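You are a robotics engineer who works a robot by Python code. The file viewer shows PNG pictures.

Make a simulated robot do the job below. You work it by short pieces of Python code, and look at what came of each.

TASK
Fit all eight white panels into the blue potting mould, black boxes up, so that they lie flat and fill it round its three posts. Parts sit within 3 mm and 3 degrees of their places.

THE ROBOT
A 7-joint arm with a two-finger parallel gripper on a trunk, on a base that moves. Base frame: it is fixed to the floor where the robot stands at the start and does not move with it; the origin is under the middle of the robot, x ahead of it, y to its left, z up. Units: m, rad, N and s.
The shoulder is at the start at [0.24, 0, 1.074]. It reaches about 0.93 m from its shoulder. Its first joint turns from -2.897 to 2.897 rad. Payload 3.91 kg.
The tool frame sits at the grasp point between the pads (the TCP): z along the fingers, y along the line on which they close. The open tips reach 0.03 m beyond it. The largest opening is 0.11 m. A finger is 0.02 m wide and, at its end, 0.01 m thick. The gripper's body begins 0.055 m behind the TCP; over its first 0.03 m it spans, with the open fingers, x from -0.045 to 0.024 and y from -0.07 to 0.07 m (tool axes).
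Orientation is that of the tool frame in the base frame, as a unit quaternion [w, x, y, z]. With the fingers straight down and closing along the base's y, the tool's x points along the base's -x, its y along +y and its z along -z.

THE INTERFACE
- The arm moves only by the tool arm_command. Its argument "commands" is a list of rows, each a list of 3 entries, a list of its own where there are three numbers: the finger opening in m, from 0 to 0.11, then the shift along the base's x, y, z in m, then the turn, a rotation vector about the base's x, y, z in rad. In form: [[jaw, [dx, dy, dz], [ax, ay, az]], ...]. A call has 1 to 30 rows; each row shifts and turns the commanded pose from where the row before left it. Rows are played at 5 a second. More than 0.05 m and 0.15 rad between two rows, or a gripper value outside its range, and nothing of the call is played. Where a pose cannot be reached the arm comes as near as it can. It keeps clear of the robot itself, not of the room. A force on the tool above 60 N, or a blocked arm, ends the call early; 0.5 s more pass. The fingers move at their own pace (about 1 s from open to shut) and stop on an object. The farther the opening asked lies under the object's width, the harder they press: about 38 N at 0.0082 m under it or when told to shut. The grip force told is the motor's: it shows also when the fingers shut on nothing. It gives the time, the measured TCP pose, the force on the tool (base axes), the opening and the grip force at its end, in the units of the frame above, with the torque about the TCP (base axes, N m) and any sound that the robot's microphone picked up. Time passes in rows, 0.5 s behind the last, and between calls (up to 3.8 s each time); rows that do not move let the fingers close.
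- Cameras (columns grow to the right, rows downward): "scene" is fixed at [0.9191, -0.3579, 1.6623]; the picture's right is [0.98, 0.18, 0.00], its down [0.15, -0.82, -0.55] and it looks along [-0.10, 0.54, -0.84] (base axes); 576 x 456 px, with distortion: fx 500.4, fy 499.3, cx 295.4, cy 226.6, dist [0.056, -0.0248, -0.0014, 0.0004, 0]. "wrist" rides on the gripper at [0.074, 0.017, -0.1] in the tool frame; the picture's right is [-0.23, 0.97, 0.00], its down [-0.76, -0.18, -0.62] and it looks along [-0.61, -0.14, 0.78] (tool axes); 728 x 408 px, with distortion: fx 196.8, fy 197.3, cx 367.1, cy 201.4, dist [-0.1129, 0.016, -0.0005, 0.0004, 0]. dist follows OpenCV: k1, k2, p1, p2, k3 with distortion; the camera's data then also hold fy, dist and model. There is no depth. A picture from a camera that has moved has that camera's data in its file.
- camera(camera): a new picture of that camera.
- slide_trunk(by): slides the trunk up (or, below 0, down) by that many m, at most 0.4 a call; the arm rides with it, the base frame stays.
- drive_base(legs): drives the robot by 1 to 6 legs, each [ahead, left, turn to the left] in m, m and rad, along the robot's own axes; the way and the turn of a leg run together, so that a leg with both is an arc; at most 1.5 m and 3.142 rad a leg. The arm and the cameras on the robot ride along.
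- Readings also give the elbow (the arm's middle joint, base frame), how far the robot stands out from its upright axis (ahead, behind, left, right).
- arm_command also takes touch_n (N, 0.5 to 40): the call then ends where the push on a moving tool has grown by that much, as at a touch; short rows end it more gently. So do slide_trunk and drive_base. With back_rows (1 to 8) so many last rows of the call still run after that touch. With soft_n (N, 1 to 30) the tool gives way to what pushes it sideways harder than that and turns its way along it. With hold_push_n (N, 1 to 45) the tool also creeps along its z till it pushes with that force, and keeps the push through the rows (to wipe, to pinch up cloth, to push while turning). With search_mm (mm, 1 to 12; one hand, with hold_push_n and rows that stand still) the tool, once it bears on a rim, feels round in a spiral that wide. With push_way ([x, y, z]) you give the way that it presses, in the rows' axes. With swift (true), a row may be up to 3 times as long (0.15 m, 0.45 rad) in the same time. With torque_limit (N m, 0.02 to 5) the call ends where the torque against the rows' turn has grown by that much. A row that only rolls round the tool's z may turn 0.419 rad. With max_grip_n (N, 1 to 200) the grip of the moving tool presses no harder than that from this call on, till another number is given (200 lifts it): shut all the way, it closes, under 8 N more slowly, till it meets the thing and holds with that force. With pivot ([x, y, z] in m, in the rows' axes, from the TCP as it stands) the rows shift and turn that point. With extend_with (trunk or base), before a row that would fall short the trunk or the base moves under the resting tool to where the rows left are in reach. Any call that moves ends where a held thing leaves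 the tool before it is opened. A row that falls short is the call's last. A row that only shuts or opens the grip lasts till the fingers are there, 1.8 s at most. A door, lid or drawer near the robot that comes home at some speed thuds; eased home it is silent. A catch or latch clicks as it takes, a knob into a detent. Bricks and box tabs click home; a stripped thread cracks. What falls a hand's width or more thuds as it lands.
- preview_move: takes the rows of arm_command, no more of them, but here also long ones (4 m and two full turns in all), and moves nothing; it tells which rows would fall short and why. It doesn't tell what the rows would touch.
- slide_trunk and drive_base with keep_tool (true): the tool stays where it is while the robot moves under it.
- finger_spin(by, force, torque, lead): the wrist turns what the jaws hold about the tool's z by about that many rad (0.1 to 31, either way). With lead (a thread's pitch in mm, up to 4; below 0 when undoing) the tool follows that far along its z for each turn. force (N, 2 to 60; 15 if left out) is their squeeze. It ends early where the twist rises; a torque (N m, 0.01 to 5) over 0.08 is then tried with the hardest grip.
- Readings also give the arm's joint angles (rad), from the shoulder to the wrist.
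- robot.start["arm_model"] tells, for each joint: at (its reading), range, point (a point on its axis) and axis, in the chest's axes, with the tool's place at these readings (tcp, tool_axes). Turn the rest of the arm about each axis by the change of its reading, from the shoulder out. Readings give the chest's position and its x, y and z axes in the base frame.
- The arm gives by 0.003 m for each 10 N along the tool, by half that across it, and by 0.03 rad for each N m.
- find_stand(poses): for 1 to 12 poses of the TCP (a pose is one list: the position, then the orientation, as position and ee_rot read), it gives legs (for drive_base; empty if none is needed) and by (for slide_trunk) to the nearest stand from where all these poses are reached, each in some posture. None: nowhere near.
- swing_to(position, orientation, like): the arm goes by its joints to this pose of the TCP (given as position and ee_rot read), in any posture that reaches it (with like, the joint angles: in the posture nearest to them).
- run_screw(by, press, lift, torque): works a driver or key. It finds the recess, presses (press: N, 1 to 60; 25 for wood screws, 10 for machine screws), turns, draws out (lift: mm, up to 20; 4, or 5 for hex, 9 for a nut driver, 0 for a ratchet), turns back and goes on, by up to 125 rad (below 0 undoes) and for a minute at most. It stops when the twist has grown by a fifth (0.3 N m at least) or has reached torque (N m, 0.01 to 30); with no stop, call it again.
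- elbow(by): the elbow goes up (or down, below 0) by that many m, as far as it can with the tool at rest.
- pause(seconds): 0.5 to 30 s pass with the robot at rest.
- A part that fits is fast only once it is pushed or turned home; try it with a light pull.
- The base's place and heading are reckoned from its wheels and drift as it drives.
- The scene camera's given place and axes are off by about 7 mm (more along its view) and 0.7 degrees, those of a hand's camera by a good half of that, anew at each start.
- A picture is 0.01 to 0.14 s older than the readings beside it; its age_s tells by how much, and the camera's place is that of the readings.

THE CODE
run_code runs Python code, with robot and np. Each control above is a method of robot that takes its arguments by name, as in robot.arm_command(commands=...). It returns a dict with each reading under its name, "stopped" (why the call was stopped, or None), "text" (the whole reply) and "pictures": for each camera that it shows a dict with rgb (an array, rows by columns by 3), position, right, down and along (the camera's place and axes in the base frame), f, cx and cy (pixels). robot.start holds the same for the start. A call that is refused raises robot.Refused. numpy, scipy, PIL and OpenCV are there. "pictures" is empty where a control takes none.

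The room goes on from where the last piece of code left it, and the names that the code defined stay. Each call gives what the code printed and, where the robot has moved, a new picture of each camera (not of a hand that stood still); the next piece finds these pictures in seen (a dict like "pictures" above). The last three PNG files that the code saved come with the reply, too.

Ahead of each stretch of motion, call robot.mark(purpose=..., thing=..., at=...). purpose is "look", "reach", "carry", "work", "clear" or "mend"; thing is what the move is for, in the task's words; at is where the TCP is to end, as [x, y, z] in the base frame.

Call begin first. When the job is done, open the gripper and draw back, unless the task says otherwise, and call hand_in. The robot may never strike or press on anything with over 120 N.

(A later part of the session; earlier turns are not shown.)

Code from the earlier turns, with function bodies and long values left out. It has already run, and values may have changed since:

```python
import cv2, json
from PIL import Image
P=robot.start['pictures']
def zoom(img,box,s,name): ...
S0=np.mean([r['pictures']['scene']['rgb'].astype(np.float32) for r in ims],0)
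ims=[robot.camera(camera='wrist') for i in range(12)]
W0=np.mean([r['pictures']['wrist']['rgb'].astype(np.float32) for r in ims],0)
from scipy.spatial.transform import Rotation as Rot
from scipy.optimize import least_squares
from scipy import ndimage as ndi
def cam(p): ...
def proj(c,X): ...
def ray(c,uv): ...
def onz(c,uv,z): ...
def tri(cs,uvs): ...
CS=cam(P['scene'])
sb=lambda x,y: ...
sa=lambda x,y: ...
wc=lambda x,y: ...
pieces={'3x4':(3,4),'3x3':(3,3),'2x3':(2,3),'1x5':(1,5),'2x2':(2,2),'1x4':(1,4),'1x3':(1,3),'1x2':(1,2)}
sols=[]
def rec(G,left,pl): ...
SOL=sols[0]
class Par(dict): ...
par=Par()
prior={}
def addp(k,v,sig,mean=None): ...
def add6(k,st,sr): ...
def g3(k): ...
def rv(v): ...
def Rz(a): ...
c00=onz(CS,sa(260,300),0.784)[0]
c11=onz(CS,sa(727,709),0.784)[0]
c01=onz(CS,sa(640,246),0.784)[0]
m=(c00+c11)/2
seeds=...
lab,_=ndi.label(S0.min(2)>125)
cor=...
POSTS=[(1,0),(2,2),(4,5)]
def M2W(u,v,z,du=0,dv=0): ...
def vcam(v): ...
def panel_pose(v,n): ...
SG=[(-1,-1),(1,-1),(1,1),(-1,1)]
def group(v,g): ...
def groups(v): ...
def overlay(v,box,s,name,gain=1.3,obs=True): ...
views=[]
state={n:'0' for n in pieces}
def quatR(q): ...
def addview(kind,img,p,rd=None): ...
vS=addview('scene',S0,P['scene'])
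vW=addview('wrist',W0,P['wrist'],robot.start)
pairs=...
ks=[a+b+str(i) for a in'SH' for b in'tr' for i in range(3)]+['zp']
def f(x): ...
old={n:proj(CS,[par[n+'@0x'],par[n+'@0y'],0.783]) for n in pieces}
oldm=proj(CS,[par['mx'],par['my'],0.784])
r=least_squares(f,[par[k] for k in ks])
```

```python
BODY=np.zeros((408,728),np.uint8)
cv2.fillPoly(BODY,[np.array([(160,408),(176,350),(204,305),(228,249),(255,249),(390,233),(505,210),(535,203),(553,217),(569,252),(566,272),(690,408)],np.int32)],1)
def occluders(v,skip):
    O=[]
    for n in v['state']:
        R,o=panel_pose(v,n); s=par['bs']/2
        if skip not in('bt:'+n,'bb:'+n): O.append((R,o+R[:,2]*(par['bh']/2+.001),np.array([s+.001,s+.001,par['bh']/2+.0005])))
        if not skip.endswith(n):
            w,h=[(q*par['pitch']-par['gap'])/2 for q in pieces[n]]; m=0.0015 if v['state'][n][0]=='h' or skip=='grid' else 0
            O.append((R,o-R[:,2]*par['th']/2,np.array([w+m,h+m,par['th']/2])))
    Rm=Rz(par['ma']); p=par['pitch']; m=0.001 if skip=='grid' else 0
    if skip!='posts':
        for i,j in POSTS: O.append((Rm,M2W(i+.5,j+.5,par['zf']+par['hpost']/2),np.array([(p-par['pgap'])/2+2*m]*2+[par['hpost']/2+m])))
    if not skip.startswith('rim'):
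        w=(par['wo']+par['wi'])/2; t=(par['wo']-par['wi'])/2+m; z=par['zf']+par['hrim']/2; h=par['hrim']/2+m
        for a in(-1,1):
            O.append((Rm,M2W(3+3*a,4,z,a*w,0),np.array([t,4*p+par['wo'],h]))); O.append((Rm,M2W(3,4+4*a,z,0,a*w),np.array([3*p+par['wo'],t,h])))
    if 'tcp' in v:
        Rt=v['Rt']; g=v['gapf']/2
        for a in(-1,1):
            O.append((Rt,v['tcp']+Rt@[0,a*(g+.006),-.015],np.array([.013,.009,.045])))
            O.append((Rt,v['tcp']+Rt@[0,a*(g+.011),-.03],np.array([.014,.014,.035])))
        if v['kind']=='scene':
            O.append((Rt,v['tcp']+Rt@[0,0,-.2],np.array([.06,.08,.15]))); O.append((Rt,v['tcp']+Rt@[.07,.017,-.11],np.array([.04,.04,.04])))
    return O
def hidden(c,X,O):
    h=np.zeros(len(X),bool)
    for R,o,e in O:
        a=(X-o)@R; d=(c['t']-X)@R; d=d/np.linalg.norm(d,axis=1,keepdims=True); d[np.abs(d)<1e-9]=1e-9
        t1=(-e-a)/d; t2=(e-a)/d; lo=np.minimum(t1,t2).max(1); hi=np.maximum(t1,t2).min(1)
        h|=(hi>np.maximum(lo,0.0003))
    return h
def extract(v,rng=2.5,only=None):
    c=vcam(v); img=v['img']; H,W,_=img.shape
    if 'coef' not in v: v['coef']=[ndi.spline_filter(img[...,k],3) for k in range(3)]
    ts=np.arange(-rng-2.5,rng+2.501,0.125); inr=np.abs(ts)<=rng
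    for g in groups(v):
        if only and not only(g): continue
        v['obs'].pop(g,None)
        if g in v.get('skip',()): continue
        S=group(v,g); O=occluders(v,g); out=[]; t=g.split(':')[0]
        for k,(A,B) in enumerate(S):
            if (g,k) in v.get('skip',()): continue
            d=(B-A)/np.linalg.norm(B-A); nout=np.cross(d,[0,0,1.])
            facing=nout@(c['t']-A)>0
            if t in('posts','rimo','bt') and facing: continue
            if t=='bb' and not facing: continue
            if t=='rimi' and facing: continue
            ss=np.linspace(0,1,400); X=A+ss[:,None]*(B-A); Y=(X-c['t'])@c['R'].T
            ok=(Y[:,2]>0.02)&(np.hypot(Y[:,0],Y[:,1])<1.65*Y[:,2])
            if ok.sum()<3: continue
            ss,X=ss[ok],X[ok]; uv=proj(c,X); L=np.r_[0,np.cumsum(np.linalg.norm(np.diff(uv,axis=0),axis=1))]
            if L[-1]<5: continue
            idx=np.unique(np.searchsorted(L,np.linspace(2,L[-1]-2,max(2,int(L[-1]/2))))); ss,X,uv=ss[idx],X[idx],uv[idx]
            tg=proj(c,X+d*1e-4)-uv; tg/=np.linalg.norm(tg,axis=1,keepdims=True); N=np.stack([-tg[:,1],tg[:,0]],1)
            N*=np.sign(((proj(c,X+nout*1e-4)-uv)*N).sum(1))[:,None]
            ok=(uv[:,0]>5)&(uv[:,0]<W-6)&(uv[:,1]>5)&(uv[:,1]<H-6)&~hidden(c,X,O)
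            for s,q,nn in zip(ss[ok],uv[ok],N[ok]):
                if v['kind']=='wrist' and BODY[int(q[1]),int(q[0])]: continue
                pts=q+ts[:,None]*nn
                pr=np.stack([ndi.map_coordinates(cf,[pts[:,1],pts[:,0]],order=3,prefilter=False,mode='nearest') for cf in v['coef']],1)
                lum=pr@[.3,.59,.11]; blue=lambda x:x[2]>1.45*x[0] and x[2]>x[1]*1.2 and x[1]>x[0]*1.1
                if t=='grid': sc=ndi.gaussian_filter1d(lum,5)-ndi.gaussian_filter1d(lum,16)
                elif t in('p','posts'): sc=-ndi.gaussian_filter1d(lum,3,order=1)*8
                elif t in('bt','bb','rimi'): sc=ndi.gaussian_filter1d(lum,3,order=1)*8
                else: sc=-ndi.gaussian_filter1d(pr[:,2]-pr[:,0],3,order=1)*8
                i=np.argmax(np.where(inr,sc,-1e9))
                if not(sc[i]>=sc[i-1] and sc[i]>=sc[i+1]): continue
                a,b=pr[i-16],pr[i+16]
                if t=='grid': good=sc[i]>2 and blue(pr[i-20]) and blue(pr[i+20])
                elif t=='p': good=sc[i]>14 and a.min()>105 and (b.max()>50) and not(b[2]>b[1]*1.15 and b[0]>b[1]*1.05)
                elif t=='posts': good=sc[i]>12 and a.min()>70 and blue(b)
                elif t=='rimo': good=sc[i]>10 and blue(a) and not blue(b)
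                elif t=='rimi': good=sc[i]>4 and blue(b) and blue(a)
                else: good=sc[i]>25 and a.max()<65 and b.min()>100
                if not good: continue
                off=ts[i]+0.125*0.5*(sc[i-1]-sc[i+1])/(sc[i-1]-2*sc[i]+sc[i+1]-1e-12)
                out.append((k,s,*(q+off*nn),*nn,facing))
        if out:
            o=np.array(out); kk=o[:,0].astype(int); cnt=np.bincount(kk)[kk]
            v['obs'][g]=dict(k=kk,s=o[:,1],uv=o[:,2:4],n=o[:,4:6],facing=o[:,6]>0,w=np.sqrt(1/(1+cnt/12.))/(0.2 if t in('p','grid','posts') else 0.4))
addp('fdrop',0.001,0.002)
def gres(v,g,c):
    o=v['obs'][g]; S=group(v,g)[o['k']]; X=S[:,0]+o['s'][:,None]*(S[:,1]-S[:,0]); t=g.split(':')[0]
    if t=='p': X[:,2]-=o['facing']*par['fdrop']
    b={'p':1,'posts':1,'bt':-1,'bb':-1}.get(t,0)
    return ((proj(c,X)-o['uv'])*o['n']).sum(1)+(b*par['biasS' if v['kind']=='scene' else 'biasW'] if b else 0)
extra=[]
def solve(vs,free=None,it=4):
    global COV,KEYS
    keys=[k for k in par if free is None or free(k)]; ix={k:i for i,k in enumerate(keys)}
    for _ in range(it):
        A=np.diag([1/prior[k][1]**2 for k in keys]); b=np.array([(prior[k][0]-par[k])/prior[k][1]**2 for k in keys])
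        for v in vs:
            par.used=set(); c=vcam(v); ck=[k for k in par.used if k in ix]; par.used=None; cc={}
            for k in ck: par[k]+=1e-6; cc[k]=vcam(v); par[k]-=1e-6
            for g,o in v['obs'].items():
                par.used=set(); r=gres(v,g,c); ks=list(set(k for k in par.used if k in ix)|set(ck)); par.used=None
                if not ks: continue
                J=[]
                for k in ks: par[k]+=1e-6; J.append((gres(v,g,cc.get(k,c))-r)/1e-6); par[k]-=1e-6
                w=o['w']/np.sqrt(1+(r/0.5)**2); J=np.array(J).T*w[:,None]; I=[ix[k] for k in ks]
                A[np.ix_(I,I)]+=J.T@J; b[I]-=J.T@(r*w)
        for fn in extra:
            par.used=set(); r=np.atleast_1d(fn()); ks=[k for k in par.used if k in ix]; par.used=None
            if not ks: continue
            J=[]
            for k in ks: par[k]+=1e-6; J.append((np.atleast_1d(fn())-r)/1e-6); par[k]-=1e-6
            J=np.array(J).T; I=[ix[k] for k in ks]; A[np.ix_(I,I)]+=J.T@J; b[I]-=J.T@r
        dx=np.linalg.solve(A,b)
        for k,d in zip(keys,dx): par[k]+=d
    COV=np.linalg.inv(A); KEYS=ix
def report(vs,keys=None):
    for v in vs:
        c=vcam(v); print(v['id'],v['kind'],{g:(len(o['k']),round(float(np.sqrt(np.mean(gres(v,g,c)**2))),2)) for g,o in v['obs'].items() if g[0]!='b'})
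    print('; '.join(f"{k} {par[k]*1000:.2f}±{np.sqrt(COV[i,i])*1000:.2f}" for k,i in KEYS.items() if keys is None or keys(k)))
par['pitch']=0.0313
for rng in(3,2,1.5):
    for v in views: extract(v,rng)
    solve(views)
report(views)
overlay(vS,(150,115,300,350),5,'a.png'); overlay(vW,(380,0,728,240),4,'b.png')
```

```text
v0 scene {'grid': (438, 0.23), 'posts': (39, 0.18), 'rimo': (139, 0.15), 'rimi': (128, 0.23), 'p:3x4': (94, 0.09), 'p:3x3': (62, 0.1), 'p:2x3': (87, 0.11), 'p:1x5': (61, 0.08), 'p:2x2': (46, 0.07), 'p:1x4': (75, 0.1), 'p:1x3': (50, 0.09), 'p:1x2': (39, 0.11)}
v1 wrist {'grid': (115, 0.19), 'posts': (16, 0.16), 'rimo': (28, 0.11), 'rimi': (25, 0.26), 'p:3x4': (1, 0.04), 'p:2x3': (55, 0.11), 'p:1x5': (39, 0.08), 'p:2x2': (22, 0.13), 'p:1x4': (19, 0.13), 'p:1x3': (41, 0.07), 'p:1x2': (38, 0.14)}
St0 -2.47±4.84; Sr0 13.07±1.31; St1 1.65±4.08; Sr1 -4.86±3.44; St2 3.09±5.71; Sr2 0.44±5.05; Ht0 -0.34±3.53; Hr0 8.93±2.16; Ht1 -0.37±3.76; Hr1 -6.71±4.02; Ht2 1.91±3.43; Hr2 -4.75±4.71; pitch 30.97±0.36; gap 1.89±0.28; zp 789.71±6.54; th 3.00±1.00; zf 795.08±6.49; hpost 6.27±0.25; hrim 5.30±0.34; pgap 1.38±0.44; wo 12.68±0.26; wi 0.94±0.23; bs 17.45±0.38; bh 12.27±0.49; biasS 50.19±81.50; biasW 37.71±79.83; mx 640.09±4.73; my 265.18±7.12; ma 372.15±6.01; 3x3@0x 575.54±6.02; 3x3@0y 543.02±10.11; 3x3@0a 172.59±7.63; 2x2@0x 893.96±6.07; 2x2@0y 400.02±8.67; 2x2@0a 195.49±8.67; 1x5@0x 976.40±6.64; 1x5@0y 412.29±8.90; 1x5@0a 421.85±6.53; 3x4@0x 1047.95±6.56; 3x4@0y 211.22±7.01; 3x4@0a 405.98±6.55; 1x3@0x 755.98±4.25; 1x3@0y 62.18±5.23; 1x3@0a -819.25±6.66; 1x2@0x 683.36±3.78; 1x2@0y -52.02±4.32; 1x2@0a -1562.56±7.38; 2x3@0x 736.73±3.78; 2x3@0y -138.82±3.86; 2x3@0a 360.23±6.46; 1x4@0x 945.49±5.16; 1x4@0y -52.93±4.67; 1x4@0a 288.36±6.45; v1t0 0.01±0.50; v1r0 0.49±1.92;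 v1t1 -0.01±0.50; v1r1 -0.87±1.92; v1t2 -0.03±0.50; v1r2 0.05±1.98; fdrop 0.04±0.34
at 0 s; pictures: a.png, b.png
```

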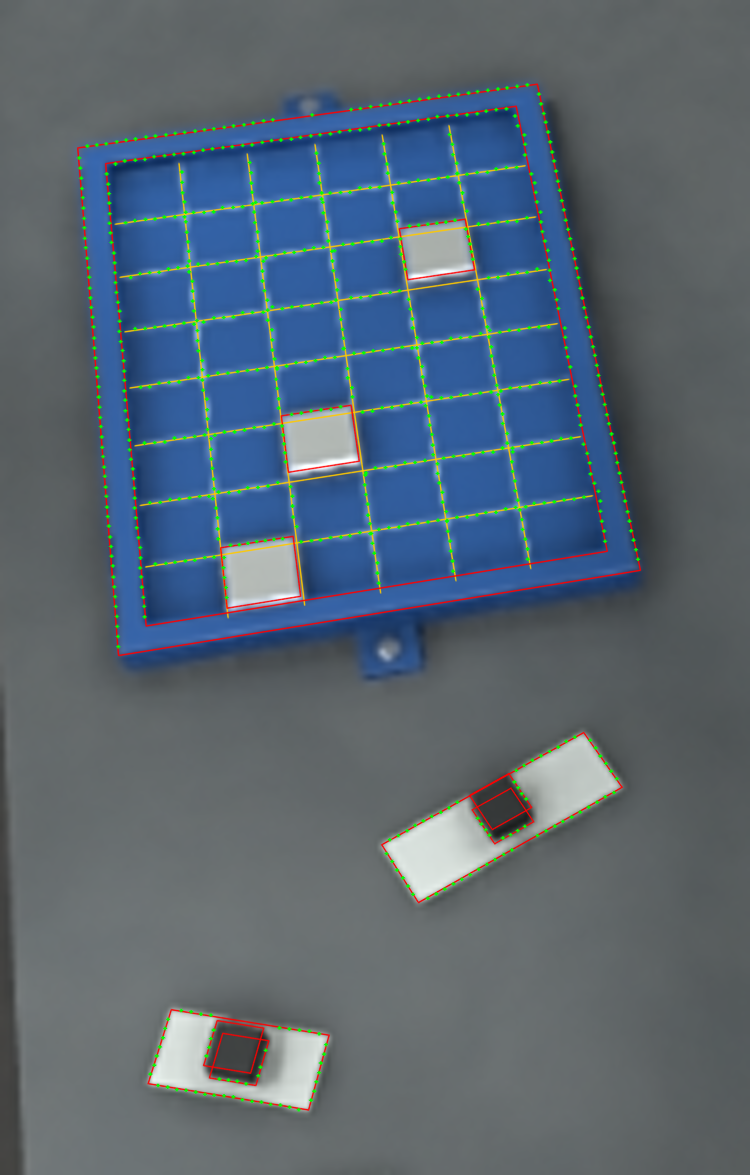

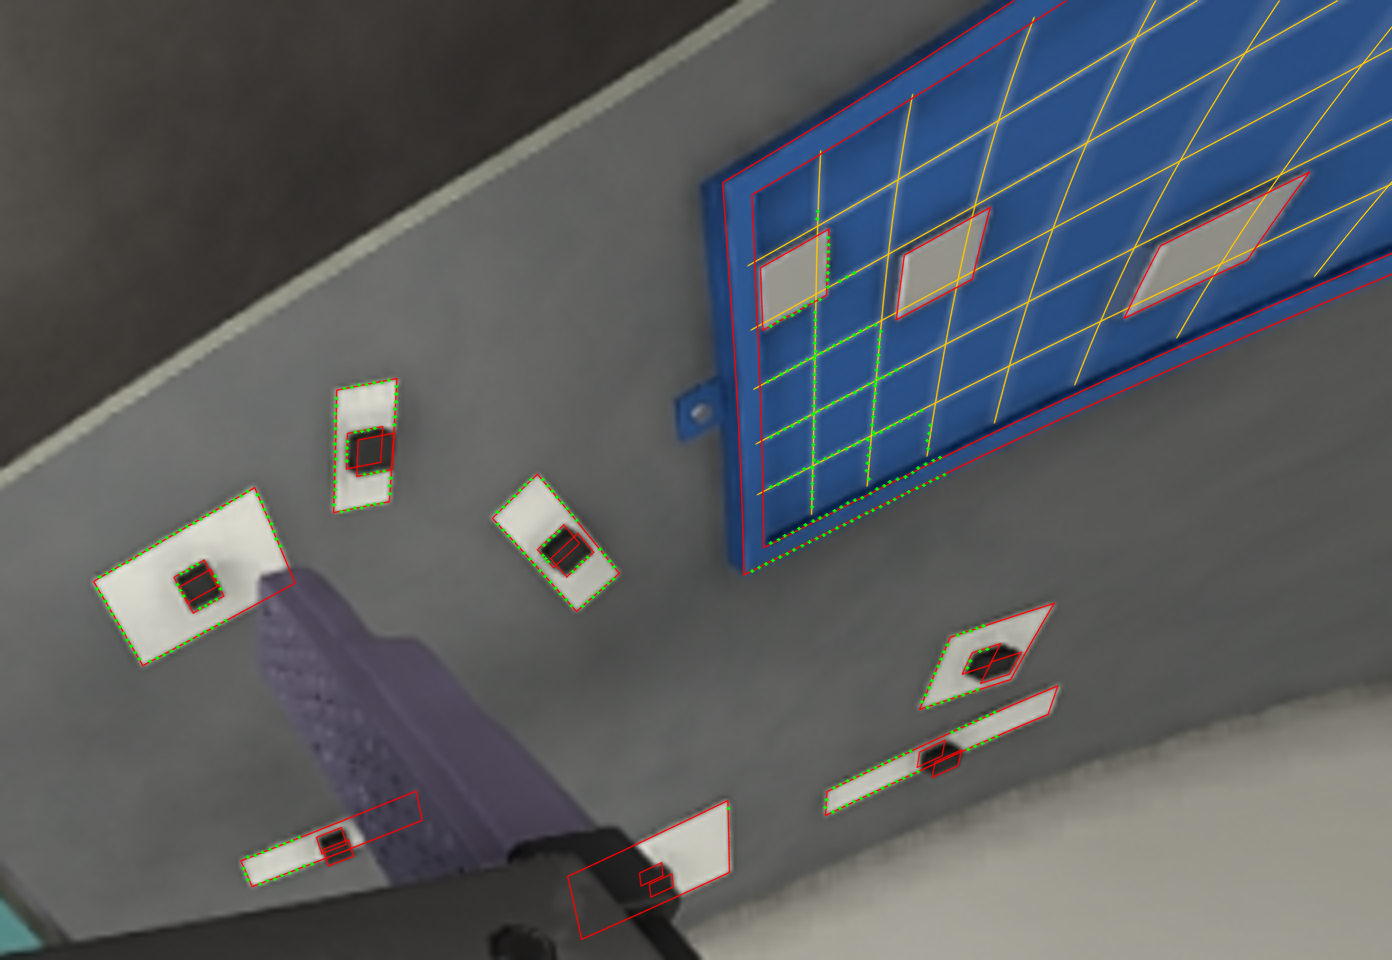

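```python
def toolR(psi): return Rz(psi)@np.diag([-1,1,-1.])
def quat(R): q=Rot.from_matrix(R).as_quat(); return [float(q[3]),float(q[0]),float(q[1]),float(q[2])]
def goal(n):
    i,j,w,h=SOL[n]; return M2W(i+w/2,j+h/2,par['zf']+par['th']), par['ma']+(0 if (w,h)==pieces[n] else np.pi/2)
def src(n): return np.array([par[n+'@0x'],par[n+'@0y'],par['zp']]),par[n+'@0a']
print('table',onz(vcam(vS),[(139,25),(159.5,455),(355,2),(543,437)],0.787))
for n in pieces:
    s,a=src(n); g,b=goal(n); print(n,s,round(np.degrees(a),1),g,round(np.degrees(b),1),np.hypot(s[0]-.24,s[1]).round(3),np.hypot(g[0]-.24,g[1]).round(3))
pose=lambda X,psi,dz=0.032:[float(X[0]),float(X[1]),float(X[2]+dz)]+quat(toolR(psi))
ma=par['ma']
for n in pieces:
    print(n,robot.find_stand(poses=[pose(*src(n)),pose(goal(n)[0],ma)])['text'])
print(robot.find_stand(poses=[pose(*src(n)) for n in pieces]+[pose(goal(n)[0],ma) for n in('1x5','1x4','3x4','1x2')])['text'])
```

```text
table [[ 0.2828  0.7668  0.787 ]
 [ 0.6847 -0.2694  0.787 ]
 [ 0.855   0.9812  0.787 ]
 [ 1.2879 -0.1318  0.787 ]]
3x4 [1.0479 0.2112 0.7897] 23.3 [0.5831 0.326  0.7981] 111.3 0.835 0.473
3x3 [0.5755 0.543  0.7897] 9.9 [0.7115 0.2099 0.7981] 21.3 0.638 0.516
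2x3 [ 0.7367 -0.1388  0.7897] 20.6 [0.6545 0.2708 0.7981] 111.3 0.516 0.495
1x5 [0.9764 0.4123 0.7897] 24.2 [0.5849 0.1937 0.7981] 21.3 0.844 0.396
2x2 [0.894  0.4    0.7897] 11.2 [0.664  0.3743 0.7981] 21.3 0.767 0.566
1x4 [ 0.9455 -0.0529  0.7897] 16.5 [0.6081 0.2194 0.7981] 21.3 0.707 0.429
1x3 [0.756  0.0622 0.7897] -46.9 [0.7066 0.3078 0.7981] 21.3 0.52 0.559
1x2 [ 0.6834 -0.052   0.7897] -89.5 [0.6595 0.173  0.7981] 21.3 0.446 0.454
3x4 legs: [[0.3, 0.0, 0.0]]
by: 0.0
3x3 legs: [[0.0, 0.075, 0.0]]
by: 0.0
2x3 legs: []
by: 0.0
1x5 legs: [[0.225, 0.3, 0.0]]
by: -0.3
2x2 legs: [[0.15, 0.15, 0.0]]
by: 0.0
1x4 legs: [[0.15, 0.0, 0.0]]
by: 0.0
1x3 legs: []
by: 0.0
1x2 legs: []
by: 0.0
legs: [[0.225, 0.15, 0.0]]
by: -0.3
at 0 s; pictures: scene, wrist
```

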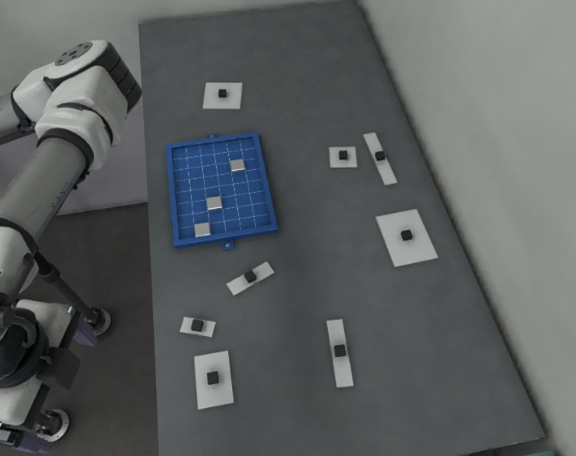

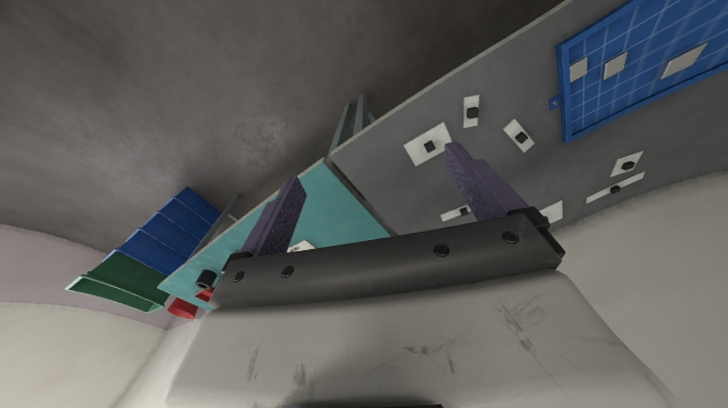

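```python
p0=np.array(robot.start['position'])
def pv(X,psi): 
    r=robot.preview_move(commands=[[0.04,list(map(float,np.array(X)-p0)),[0,0,float(psi)]]]); return r['text']
for d in(0.60,0.64,0.67,0.69,0.71,0.33,0.30,0.28):
    print(d,pv([0.24+d,0,0.822],0))
print(pv(src('3x3')[0]+[0,0,.032],src('3x3')[1]))
print(pv(src('1x4')[0]+[0,0,.032],src('1x4')[1]))
for psi in(-90,-69,90,111): print(psi,pv(src('2x3')[0]+[0,0,.032],np.radians(psi)),'|',pv(goal('2x3')[0]+[0,0,.032],np.radians(psi)))
```

```text
0.6 every row is in reach
0.64 every row is in reach
0.67 every row is in reach
0.69 every row is in reach
0.71 every row is in reach
0.33 every row is in reach
0.3 every row is in reach
0.28 every row is in reach
would fall short: row 1 (row 1: joint 7 at its end (1 is at the shoulder); short by 0.146 m and 0.017 rad; another posture of the arm reaches the last pose; with extend_with the robot looks for a place from which the rows are in reach)
every row is in reach
-90 would fall short: row 1 (row 1: joint 7 at its end (1 is at the shoulder); short by 0.084 m and 0.436 rad; another posture of the arm reaches the last pose; with extend_with the robot looks for a place from which the rows are in reach) | would fall short: row 1 (row 1: joint 7 at its end (1 is at the shoulder); short by 0.258 m and 0.716 rad; another posture of the arm reaches the last pose; with extend_with the robot looks for a place from which the rows are in reach)
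-69 would fall short: row 1 (row 1: joint 7 at its end (1 is at the shoulder); short by 0.035 m and 0.14 rad; another posture of the arm reaches the last pose; with extend_with the robot looks for a place from which the rows are in reach) | would fall short: row 1 (row 1: joint 7 at its end (1 is at the shoulder); short by 0.214 m and 0.454 rad; another posture of the arm reaches the last pose; with extend_with the robot looks for a place from which the rows are in reach)
90 every row is in reach | every row is in reach
111 every row is in reach | every row is in reach
at 0 s; pictures: scene, wrist
```

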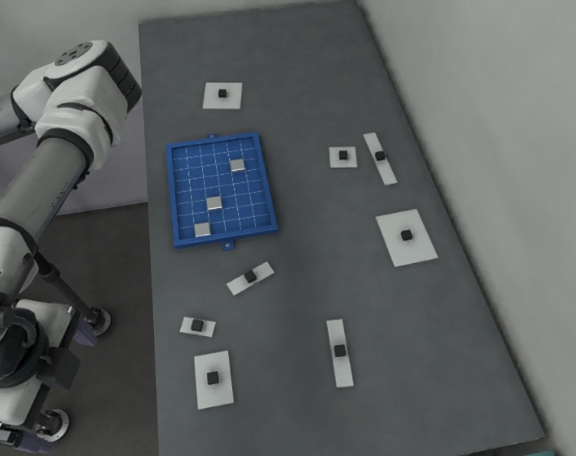

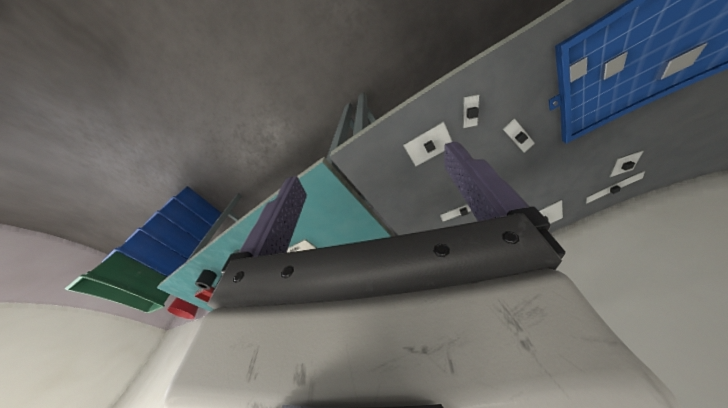

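```python
fz=lambda x,y:(200+(x+.5)/4-.5,120+(y+.5)/4-.5)
tipuv=np.array([fz(388,230),fz(428,298),fz(982,97),fz(980,178)])
tipX=np.array([[.01,-.055,.03],[-.01,-.055,.03],[.01,.055,.03],[-.01,.055,.03]])
print(proj(vcam(vW),vW['tcp']+tipX@vW['Rt'].T)-tipuv)
cmd=dict(p=np.array(robot.start['position']),R=quatR(robot.start['ee_rot']),psi=0.0,jaw=0.11); last=robot.start
def brief(r):
    R=quatR(r['ee_rot']); e=Rot.from_matrix(R@toolR(cmd['psi']).T).as_rotvec()
    print('t',r['clock'],'pos',r['position'],'cmd',cmd['p'],'psi',round(np.degrees(cmd['psi']),2),'roterr',e,'F',r['force'],'T',r['ft_torque'],'gap',r['finger_gap'],'grip',r['grasp_force'],'q',r['joint angles'],'chest',r['chest position'],'STOP',r['stopped'])
    ex={k:v for k,v in r.items() if k not in robot.start}
    if ex: print(ex)
def play(rows,**kw):
    global last
    last=robot.arm_command(commands=rows,**kw)
    for j,d,a in rows: cmd['p']=cmd['p']+d; cmd['psi']+=a[2]; cmd['jaw']=j
    brief(last); return last
def mkrows(p1,psi1,jaw=None,up=0.0,h0=0.0,h1=0.0,down=0.0,ramp=3.,jaw_from=0,tilt=(0,0)):
    p0=cmd['p']; p1=np.array(p1,float); Z=np.array([0,0,1.]); a=p0+up*Z; b=p1+down*Z
    t=np.linspace(0,1,300)[:,None]
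    B=(1-t)**3*a+3*(1-t)**2*t*(a+h0*Z)+3*(1-t)*t**2*(b+h1*Z)+t**3*b; s=(3*t**2-2*t**3)[:,0]
    X=np.vstack([p0,B,p1]); A=np.r_[0,s,1]; dp=psi1-cmd['psi']
    L=np.r_[0,np.cumsum(np.maximum(np.linalg.norm(np.diff(X,axis=0),axis=1)/0.047,np.abs(np.diff(A*dp))/0.14)+1e-9)]
    N=int(np.ceil(L[-1]+ramp)); k=np.arange(N)+.5; vv=np.minimum(1,np.minimum(k,N-k)/ramp); u=np.r_[0,np.cumsum(vv)]/vv.sum()*L[-1]
    Xs=np.stack([np.interp(u,L,X[:,i]) for i in range(3)],1); As=np.interp(u,L,A)
    jaw=cmd['jaw'] if jaw is None else jaw
    return [[float(jaw if i>=jaw_from else cmd['jaw']),list(map(float,d)),[float(q*tilt[0]),float(q*tilt[1]),float(q*dp)]] for i,(d,q) in enumerate(zip(np.diff(Xs,axis=0),np.diff(As)))]
def go(rows,**kw):
    t=robot.preview_move(commands=rows)['text']
    if 'every row is in reach' not in t: raise Exception(t)
    return play(rows,**kw)
def snap(kind='wrist',n=8):
    rs=[robot.camera(camera=kind)['pictures'][kind] for i in range(n)]
    return addview(kind,np.mean([p['rgb'].astype(np.float32) for p in rs],0),rs[-1],last)
s,a=src('2x3'); tgt=s+[0,0,0.085]
robot.mark(purpose='reach',thing='white panel (2 x 3 cells), by its black box',at=list(map(float,s+[0,0,0.032])))
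r=go(mkrows(tgt,a,jaw=0.045,h1=0.05)); print(r['text'])
v=snap(); print(v['c0']['t'],r['pictures']['wrist']['position'] if r['pictures'] else None, v['Rt'].T@(v['c0']['t']-v['tcp']), v['c0']['R']@v['Rt'], vW['c0']['R']@vW['Rt'])
overlay(v,(150,0,728,300),2.5,'a.png')
```

```text
[[-4.33   -2.7451]
 [-3.4144  0.6443]
 [-4.8466 -1.6808]
 [-4.0315  3.0406]]
t 2.1 pos [0.7388, -0.1383, 0.8728] cmd [ 0.7367 -0.1388  0.8747] psi 20.64 roterr [ 0.0016  0.0023 -0.0003] F [-0.4, 1.2, 0.2] T [0.01, 0.02, 0.01] gap 0.0446 grip 0.1 q [-0.599, 1.623, 1.604, 1.742, 1.524, 1.532, 1.641] chest [0.1391, 0.0012, 1.0741] STOP None
{"joints allow a turn about the tool's z of": [1.222, -4.712]}
clock: 2.1
position: [0.7388, -0.1383, 0.8728]
ee_rot: [-0.001, -0.179, 0.984, 0.001]
force: [-0.4, 1.2, 0.2]
ft_torque: [0.01, 0.02, 0.01]
finger_gap: 0.0446
grasp_force: 0.1
joint angles: [-0.599, 1.623, 1.604, 1.742, 1.524, 1.532, 1.641]
elbow: [0.5595, 0.1723, 1.0919]
joints allow a turn about the tool's z of: [1.222, -4.712]
trunk travel left (down, up): [-0.589, 0.094]
robot x, y, heading: [0.003, -0.0018, -0.003]
stands out: [0.787, 0.34, 0.34, 0.34]
chest position: [0.1391, 0.0012, 1.0741]
chest axes: [[1.0, 0.0, 0.0], [0.0, 1.0, 0.0], [0.0, 0.0, 1.0]]
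[ 0.664  -0.1492  0.973 ] None [ 0.074   0.0164 -0.1   ] [[-0.2255  0.9742  0.0001]
 [-0.761  -0.1761 -0.6244]
 [-0.6083 -0.1409  0.7811]] [[-0.2289  0.9734  0.0006]
 [-0.7606 -0.1785 -0.6242]
 [-0.6075 -0.1433  0.7813]]
at 2 s; pictures: scene, wrist, a.png
```

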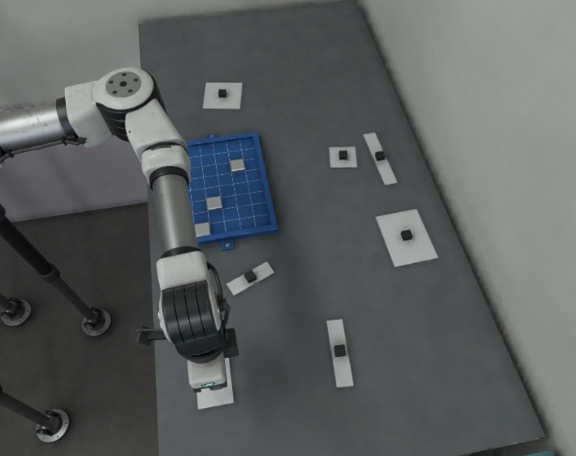

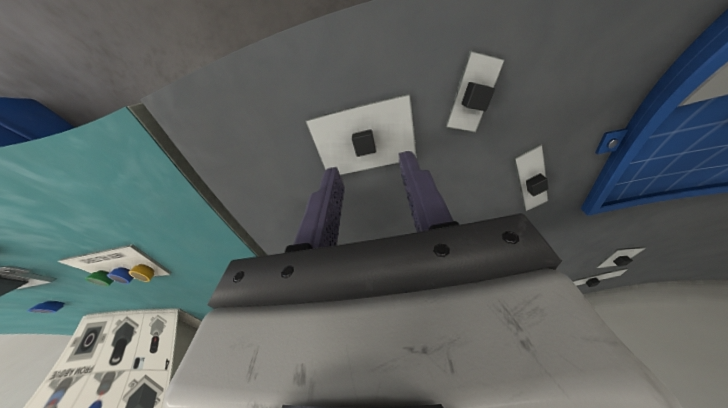

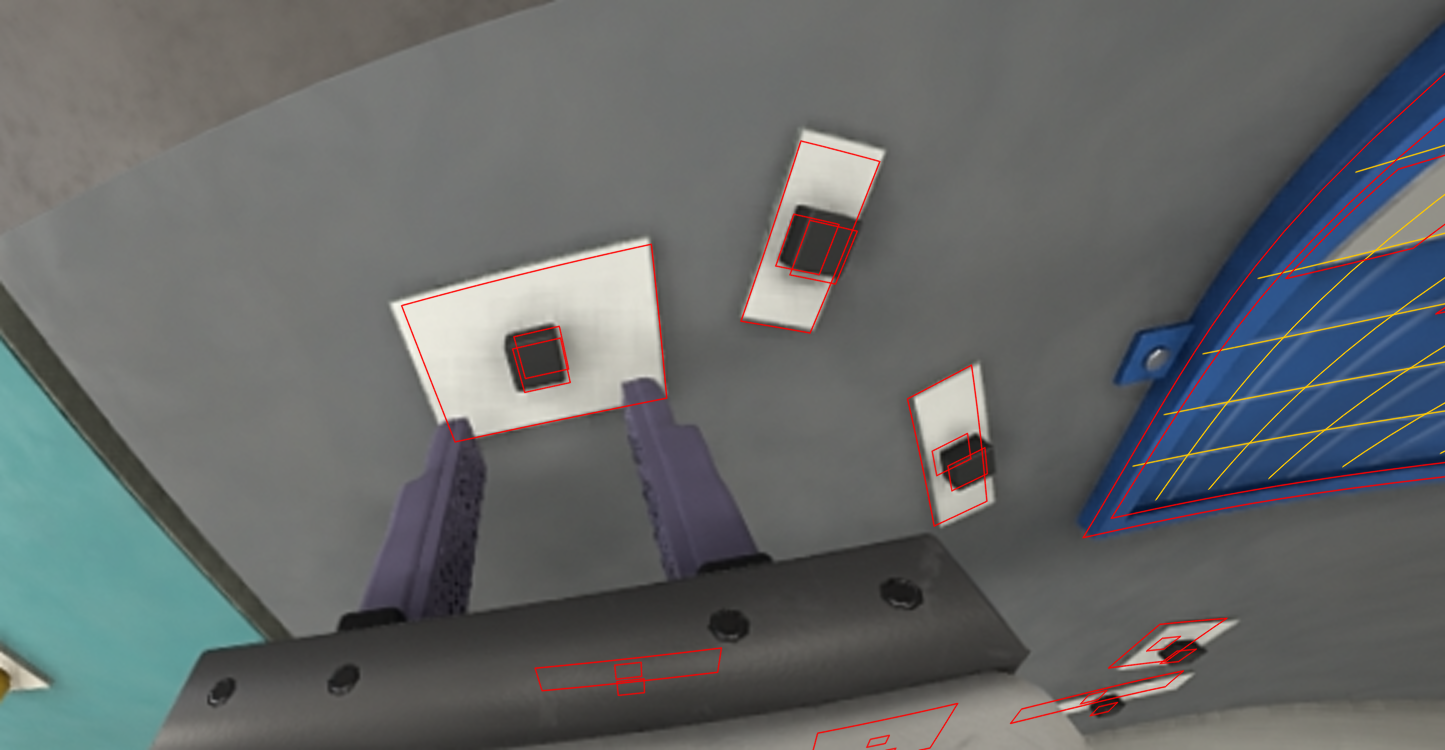

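```python
for rng in(6,4,2.5,1.5):
    extract(v,rng,only=(lambda g:g.startswith('p:')) if rng>3 else None); solve(views,it=5)
for w in views: extract(w,1.5)
solve(views); report(views)
print('feet',onz(vcam(vS),[(95,322),(52,425),(15,310)],0.0))
def tile(items,s,name,gain=1.5):
    Image.fromarray(np.hstack([np.clip(cv2.resize(im[y0:y1,x0:x1]*gain,None,fx=s,fy=s,interpolation=cv2.INTER_CUBIC),0,255).astype(np.uint8) for im,(x0,y0,x1,y1) in items])).save(name)
tile([(W0,(270,165,320,225)),(W0,(430,132,480,192))],14,'a.png')
tile([(v['img'],(305,155,355,215)),(v['img'],(385,142,435,202))],14,'b.png')
overlay(v,(290,40,570,220),5,'c.png')
```

```text
v0 scene {'grid': (437, 0.22), 'posts': (36, 0.16), 'rimo': (139, 0.16), 'rimi': (128, 0.26), 'p:3x4': (94, 0.09), 'p:3x3': (61, 0.1), 'p:2x3': (87, 0.11), 'p:1x5': (59, 0.08), 'p:2x2': (45, 0.07), 'p:1x4': (75, 0.1), 'p:1x3': (51, 0.09), 'p:1x2': (39, 0.11)}
v1 wrist {'grid': (115, 0.19), 'posts': (17, 0.14), 'rimo': (29, 0.05), 'rimi': (25, 0.26), 'p:2x3': (51, 0.11), 'p:1x5': (39, 0.08), 'p:2x2': (22, 0.13), 'p:1x4': (21, 0.12), 'p:1x3': (41, 0.09), 'p:1x2': (38, 0.14)}
v2 wrist {'grid': (17, 0.09), 'rimo': (22, 0.23), 'rimi': (16, 0.35), 'p:2x3': (122, 0.16), 'p:1x5': (32, 0.11), 'p:2x2': (24, 0.1), 'p:1x3': (62, 0.12), 'p:1x2': (93, 0.13)}
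St0 -9.10±3.05; Sr0 11.60±1.13; St1 3.93±3.19; Sr1 -5.12±2.83; St2 -6.50±3.80; Sr2 1.10±4.15; Ht0 0.43±2.10; Hr0 8.75±1.61; Ht1 2.88±2.69; Hr1 -6.72±3.28; Ht2 1.72±3.03; Hr2 -6.05±3.91; pitch 30.27±0.11; gap 2.11±0.10; zp 801.68±3.62; th 3.00±1.00; zf 806.86±3.63; hpost 6.35±0.25; hrim 5.40±0.23; pgap 1.93±0.32; wo 12.34±0.21; wi 0.65±0.21; bs 17.39±0.14; bh 11.75±0.24; biasS 96.76±27.32; biasW 67.97±37.02; mx 639.99±2.17; my 254.02±2.24; ma 372.50±4.93; 3x3@0x 576.69±3.00; 3x3@0y 525.68±2.73; 3x3@0a 173.60±6.84; 2x2@0x 887.79±2.91; 2x2@0y 386.04±3.09; 2x2@0a 197.72±7.67; 1x5@0x 968.33±3.11; 1x5@0y 398.08±3.39; 1x5@0a 422.06±5.52; 3x4@0x 1038.25±2.85; 3x4@0y 201.50±3.41; 3x4@0a 406.21±5.59; 1x3@0x 753.32±2.08; 1x3@0y 55.67±2.32; 1x3@0a -817.88±5.22; 1x2@0x 682.49±2.02; 1x2@0y -55.87±2.14; 1x2@0a -1564.19±5.30; 2x3@0x 734.61±2.23; 2x3@0y -140.54±2.32; 2x3@0a 360.39±5.08; 1x4@0x 938.29±2.50; 1x4@0y -56.60±2.95; 1x4@0a 288.61±5.48; v1t0 0.09±0.48; v1r0 0.33±1.48; v1t1 -0.03±0.48; v1r1 -0.89±1.46; v1t2 0.24±0.47; v1r2 1.94±1.42; fdrop 0.11±0.16; v2t0 -0.04±0.48; v2r0 0.18±1.44; v2t1 0.01±0.48; v2r1 0.20±1.51; v2t2 -0.23±0.48; v2r2 -1.99±1.43
feet [[ 0.1172  0.1781  0.    ]
 [ 0.1208 -0.162   0.    ]
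 [-0.171   0.1727  0.    ]]
at 2 s; pictures: a.png, b.png, c.png
```

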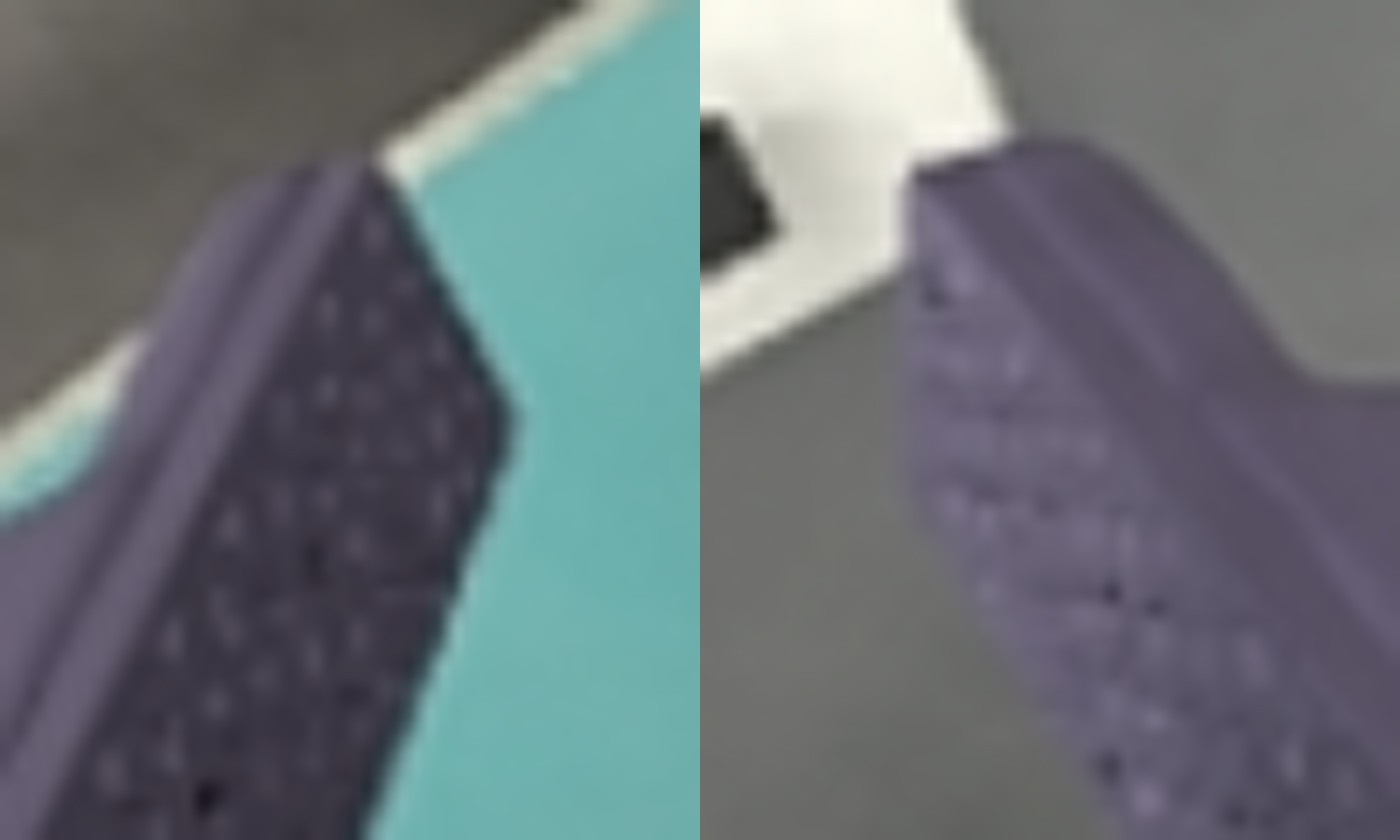

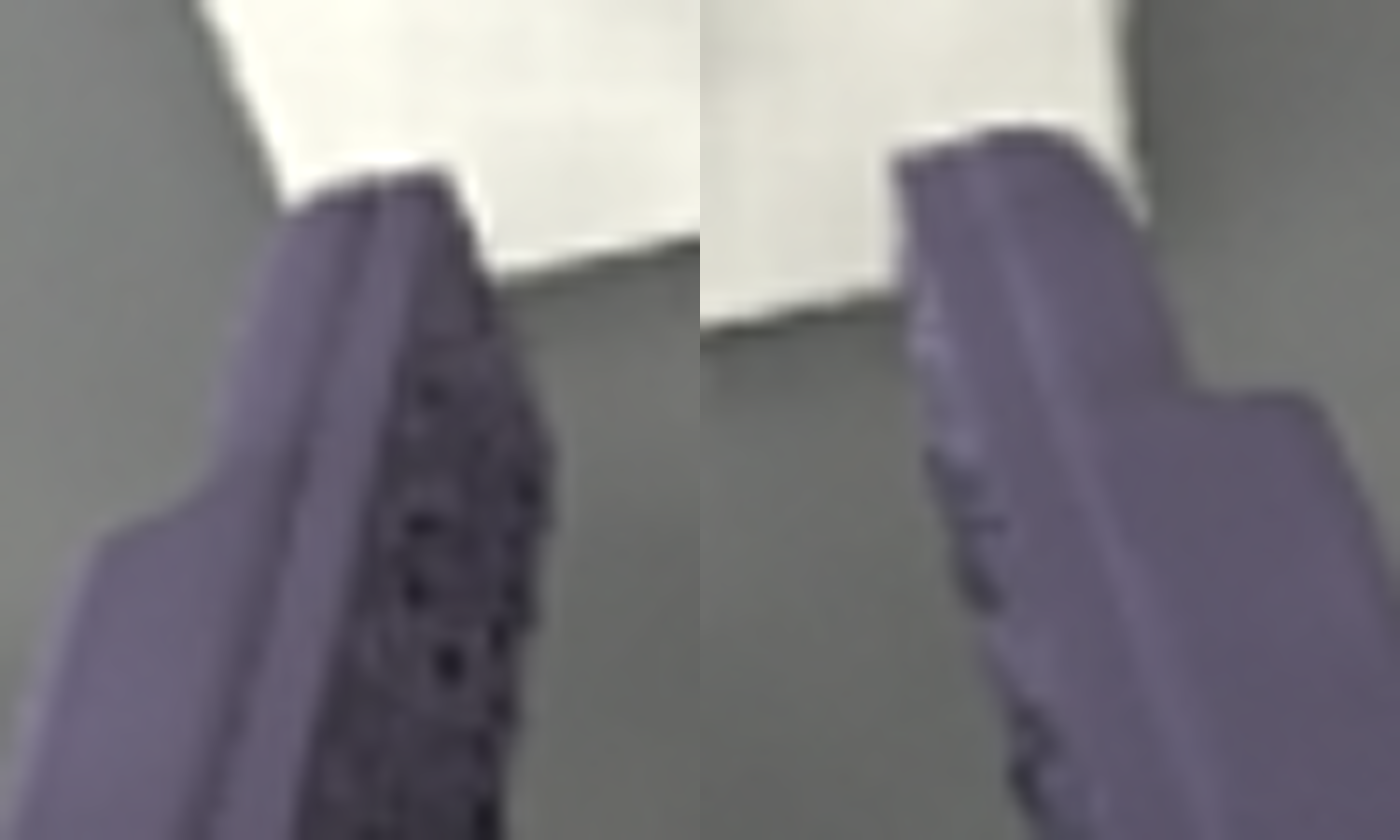

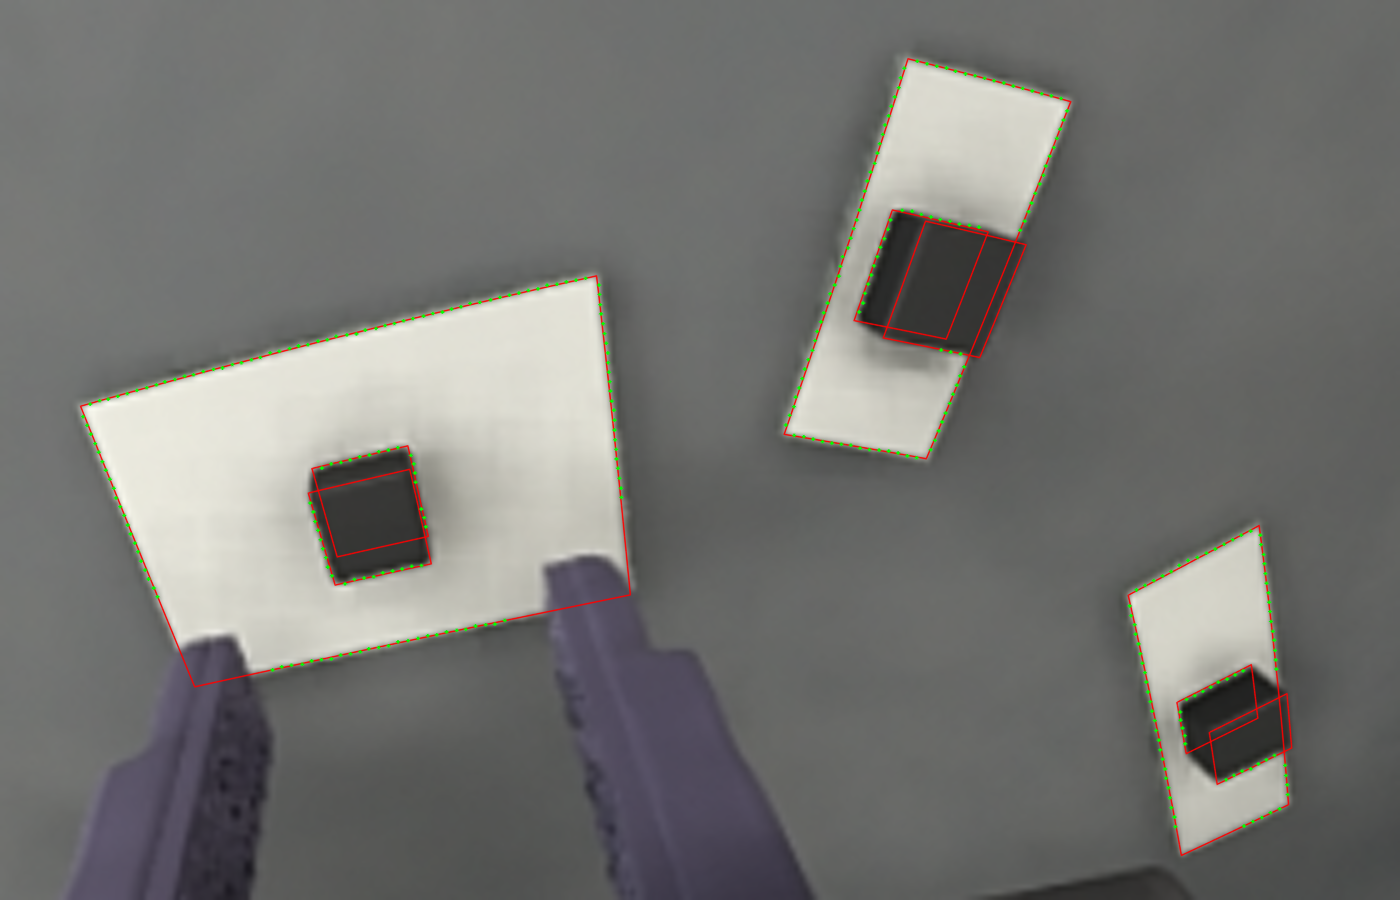

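```python
for w in views[1:]:
    for i in range(3): prior[f"{w['id']}t{i}"]=(0,0.001)
zz=lambda x0,y0,x,y:(x0+(x+.5)/14-.5,y0+(y+.5)/14-.5)
TIPS=[(0.11,1,-1,zz(270,165,378,152),.4),(0.11,-1,-1,zz(270,165,522,412),.5),(0.11,1,1,zz(430,132,210,163),.4),(0.11,-1,1,zz(430,132,205,480),1.),
      (0.045,1,-1,zz(305,155,447,165),.4),(0.045,-1,-1,zz(305,155,557,440),.7),(0.045,1,1,zz(385,142,188,152),.4),(0.045,-1,1,zz(385,142,225,455),1.)]
addp('fw',0.009,0.0015); addp('fzt',0.03,0.0005); addp('fdy',0,0.0005)
HE=dict(v['c0']); HE['R']=v['c0']['R']@v['Rt']; HE['t']=v['Rt'].T@(v['c0']['t']-v['tcp'])
def hecam():
    c=dict(HE); c['t']=HE['t']+HE['R'].T@g3('Ht'); c['R']=rv(g3('Hr'))@HE['R']; return c
def tipres():
    X=[[a*par['fw'],b*(g/2+par['fdy']),par['fzt']] for g,a,b,_,_ in TIPS]
    return ((proj(hecam(),np.array(X))-[t[3] for t in TIPS])/np.array([t[4] for t in TIPS])[:,None]).ravel()
extra[:]=[tipres]
solve(views); report([]); print(tipres())
```

```text
St0 -10.14±2.01; Sr0 11.74±1.13; St1 -0.26±1.58; Sr1 -7.59±1.97; St2 -6.85±3.15; Sr2 -2.98±2.62; Ht0 -1.85±0.34; Hr0 8.73±1.60; Ht1 -0.15±0.44; Hr1 -3.55±2.25; Ht2 2.92±1.02; Hr2 -9.88±2.24; pitch 30.40±0.15; gap 2.11±0.10; zp 797.69±1.87; th 3.00±1.00; zf 802.91±1.87; hpost 6.38±0.26; hrim 5.42±0.24; pgap 1.94±0.32; wo 12.40±0.21; wi 0.66±0.21; bs 17.46±0.16; bh 11.81±0.24; biasS 96.29±27.32; biasW 68.81±37.02; mx 640.65±1.63; my 253.51±2.38; ma 367.68±3.12; 3x3@0x 578.38±2.38; 3x3@0y 526.58±3.76; 3x3@0a 168.76±5.66; 2x2@0x 890.10±2.43; 2x2@0y 384.87±3.10; 2x2@0a 192.89±6.65; 1x5@0x 971.03±2.71; 1x5@0y 396.55±3.23; 1x5@0a 417.32±3.97; 3x4@0x 1040.30±2.63; 3x4@0y 198.86±2.40; 3x4@0a 401.44±4.08; 1x3@0x 753.48±1.37; 1x3@0y 53.81±1.46; 1x3@0a -822.73±3.56; 1x2@0x 681.82±1.04; 1x2@0y -57.84±1.00; 1x2@0a -1569.03±3.66; 2x3@0x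 733.75±1.09; 2x3@0y -143.12±0.78; 2x3@0a 355.59±3.36; 1x4@0x 938.70±1.92; 1x4@0y -59.81±1.26; 1x4@0a 283.85±3.90; v1t0 0.11±0.79; v1r0 0.28±1.46; v1t1 -0.19±0.77; v1r1 -0.90±1.46; v1t2 0.72±0.86; v1r2 2.07±1.41; fdrop 0.10±0.16; v2t0 0.09±0.78; v2r0 0.25±1.43; v2t1 0.20±0.77; v2r1 0.21±1.50; v2t2 -0.67±0.89; v2r2 -1.84±1.42; fw 9.16±0.19; fzt 29.95±0.50; fdy 0.13±0.27
[ 0.0516 -0.1203 -0.9405  0.0321 -0.61   -0.0877  0.1775  0.0977  0.6083 -0.7065 -0.2038  0.1425  0.2961  0.5507  0.8171  0.3704]
at 2 s; pictures: none, as the robot has not moved
```

```python
_addview=addview
def addview(kind,img,p,rd=None):
    v=_addview(kind,img,p,rd); v['cmd']=dict(p=cmd['p'].copy(),psi=cmd['psi'])
    for i in range(3): prior[f"{v['id']}t{i}"]=(0,0.001)
    return v
def truetool(v): return rv(g3(v['id']+'r'))@v['Rt'], v['tcp']+g3(v['id']+'t')
def yawof(Rt): return np.arctan2(-Rt[0,1],Rt[1,1])
wrap=lambda a,m=2*np.pi:(a+m/2)%m-m/2
def grasp_delta(v,n,clear=0.003):
    Rt,t=truetool(v); s,a=src(n); tip=t+Rt@[0,0,0.03]
    return s+[0,0,clear]-tip, wrap(a-yawof(Rt),np.pi/2)
d,da=grasp_delta(v,'2x3'); print(d,da)
r=go(mkrows(cmd['p']+d,cmd['psi']+da,down=0.012,h1=0.01,ramp=2.5))
v=snap()
def fit(v,rngs=(5,3,1.5),allv=True):
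    for rng in rngs:
        extract(v,rng,only=(lambda g:g.startswith('p:') or g=='grid') if rng>3 else None); solve([v],free=lambda k:k.startswith(v['id']+'t') or k.startswith(v['id']+'r') or any(k.startswith(n+'@'+s) for n,s in v['state'].items() if s[0]=='h' or not any(w is not v and w['state'].get(n)==s and 'p:'+n in w['obs'] for w in views)),it=4)
    if allv: solve(views,it=2); extract(v,1.5); solve(views,it=2)
fit(v); report([v]); print(grasp_delta(v,'2x3'))
overlay(v,(250,60,600,260),4,'a.png')
```

```text
[-0.0051 -0.0051 -0.0414] -0.0024563883085573224
t 3.3 pos [0.734, -0.1435, 0.8319] cmd [ 0.7317 -0.1439  0.8333] psi 20.5 roterr [0.002  0.0004 0.0021] F [-0.6, 1.0, 3.5] T [-0.03, 0.02, -0.03] gap 0.0446 grip 0.2 q [-0.59, 1.574, 1.665, 1.751, 1.583, 1.478, 1.62] chest [0.1388, 0.0013, 1.0743] STOP None
{"joints allow a turn about the tool's z of": [1.222, -4.538]}
v3 wrist {'rimo': (7, 0.42), 'p:2x3': (130, 0.22), 'p:1x5': (7, 0.13), 'p:1x3': (53, 0.12), 'p:1x2': (110, 0.17)}
St0 -11.87±1.76; Sr0 10.76±1.08; St1 -0.79±1.44; Sr1 -8.26±1.90; St2 -8.69±2.90; Sr2 -3.28±2.52; Ht0 -1.88±0.31; Hr0 9.32±1.33; Ht1 -0.23±0.42; Hr1 -3.79±2.08; Ht2 2.90±1.02; Hr2 -9.81±2.19; pitch 30.33±0.13; gap 2.23±0.08; zp 799.10±1.52; th 3.00±1.00; zf 804.19±1.51; hpost 6.41±0.26; hrim 5.64±0.22; pgap 2.01±0.32; wo 12.24±0.21; wi 0.48±0.21; bs 17.44±0.12; bh 11.67±0.16; biasS 102.73±21.88; biasW 62.44±29.38; mx 640.27±1.47; my 252.21±1.96; ma 367.28±3.00; 3x3@0x 578.28±2.21; 3x3@0y 524.75±3.14; 3x3@0a 168.43±5.60; 2x2@0x 889.07±2.14; 2x2@0y 383.15±2.58; 2x2@0a 192.72±6.60; 1x5@0x 969.78±2.36; 1x5@0y 394.81±2.70; 1x5@0a 416.51±3.88; 3x4@0x 1038.70±2.22; 3x4@0y 197.47±2.02; 3x4@0a 400.68±3.99; 1x3@0x 752.68±1.16; 1x3@0y 52.87±1.17; 1x3@0a -822.49±3.30; 1x2@0x 681.23±0.88; 1x2@0y -58.36±0.80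; 1x2@0a -1569.62±3.26; 2x3@0x 732.95±0.91; 2x3@0y -143.37±0.62; 2x3@0a 354.90±3.10; 1x4@0x 937.24±1.58; 1x4@0y -60.46±1.06; 1x4@0a 283.17±3.81; v1t0 -0.04±0.71; v1r0 0.76±1.28; v1t1 -0.25±0.68; v1r1 -0.32±1.26; v1t2 0.67±0.85; v1r2 1.66±1.19; fdrop 0.23±0.10; v2t0 -0.45±0.61; v2r0 0.22±1.20; v2t1 -0.03±0.61; v2r1 0.63±1.33; v2t2 0.06±0.63; v2r2 -2.44±1.17; fw 9.16±0.19; fzt 29.94±0.50; fdy 0.13±0.27; v3t0 0.74±0.61; v3r0 -0.24±1.20; v3t1 0.29±0.60; v3r1 -1.20±1.34; v3t2 -0.64±0.71; v3r2 1.10±1.19
(array([-0.0018, -0.0002,  0.0008]), np.float64(-0.006086352395415107))
at 3 s; pictures: scene, wrist, a.png
```

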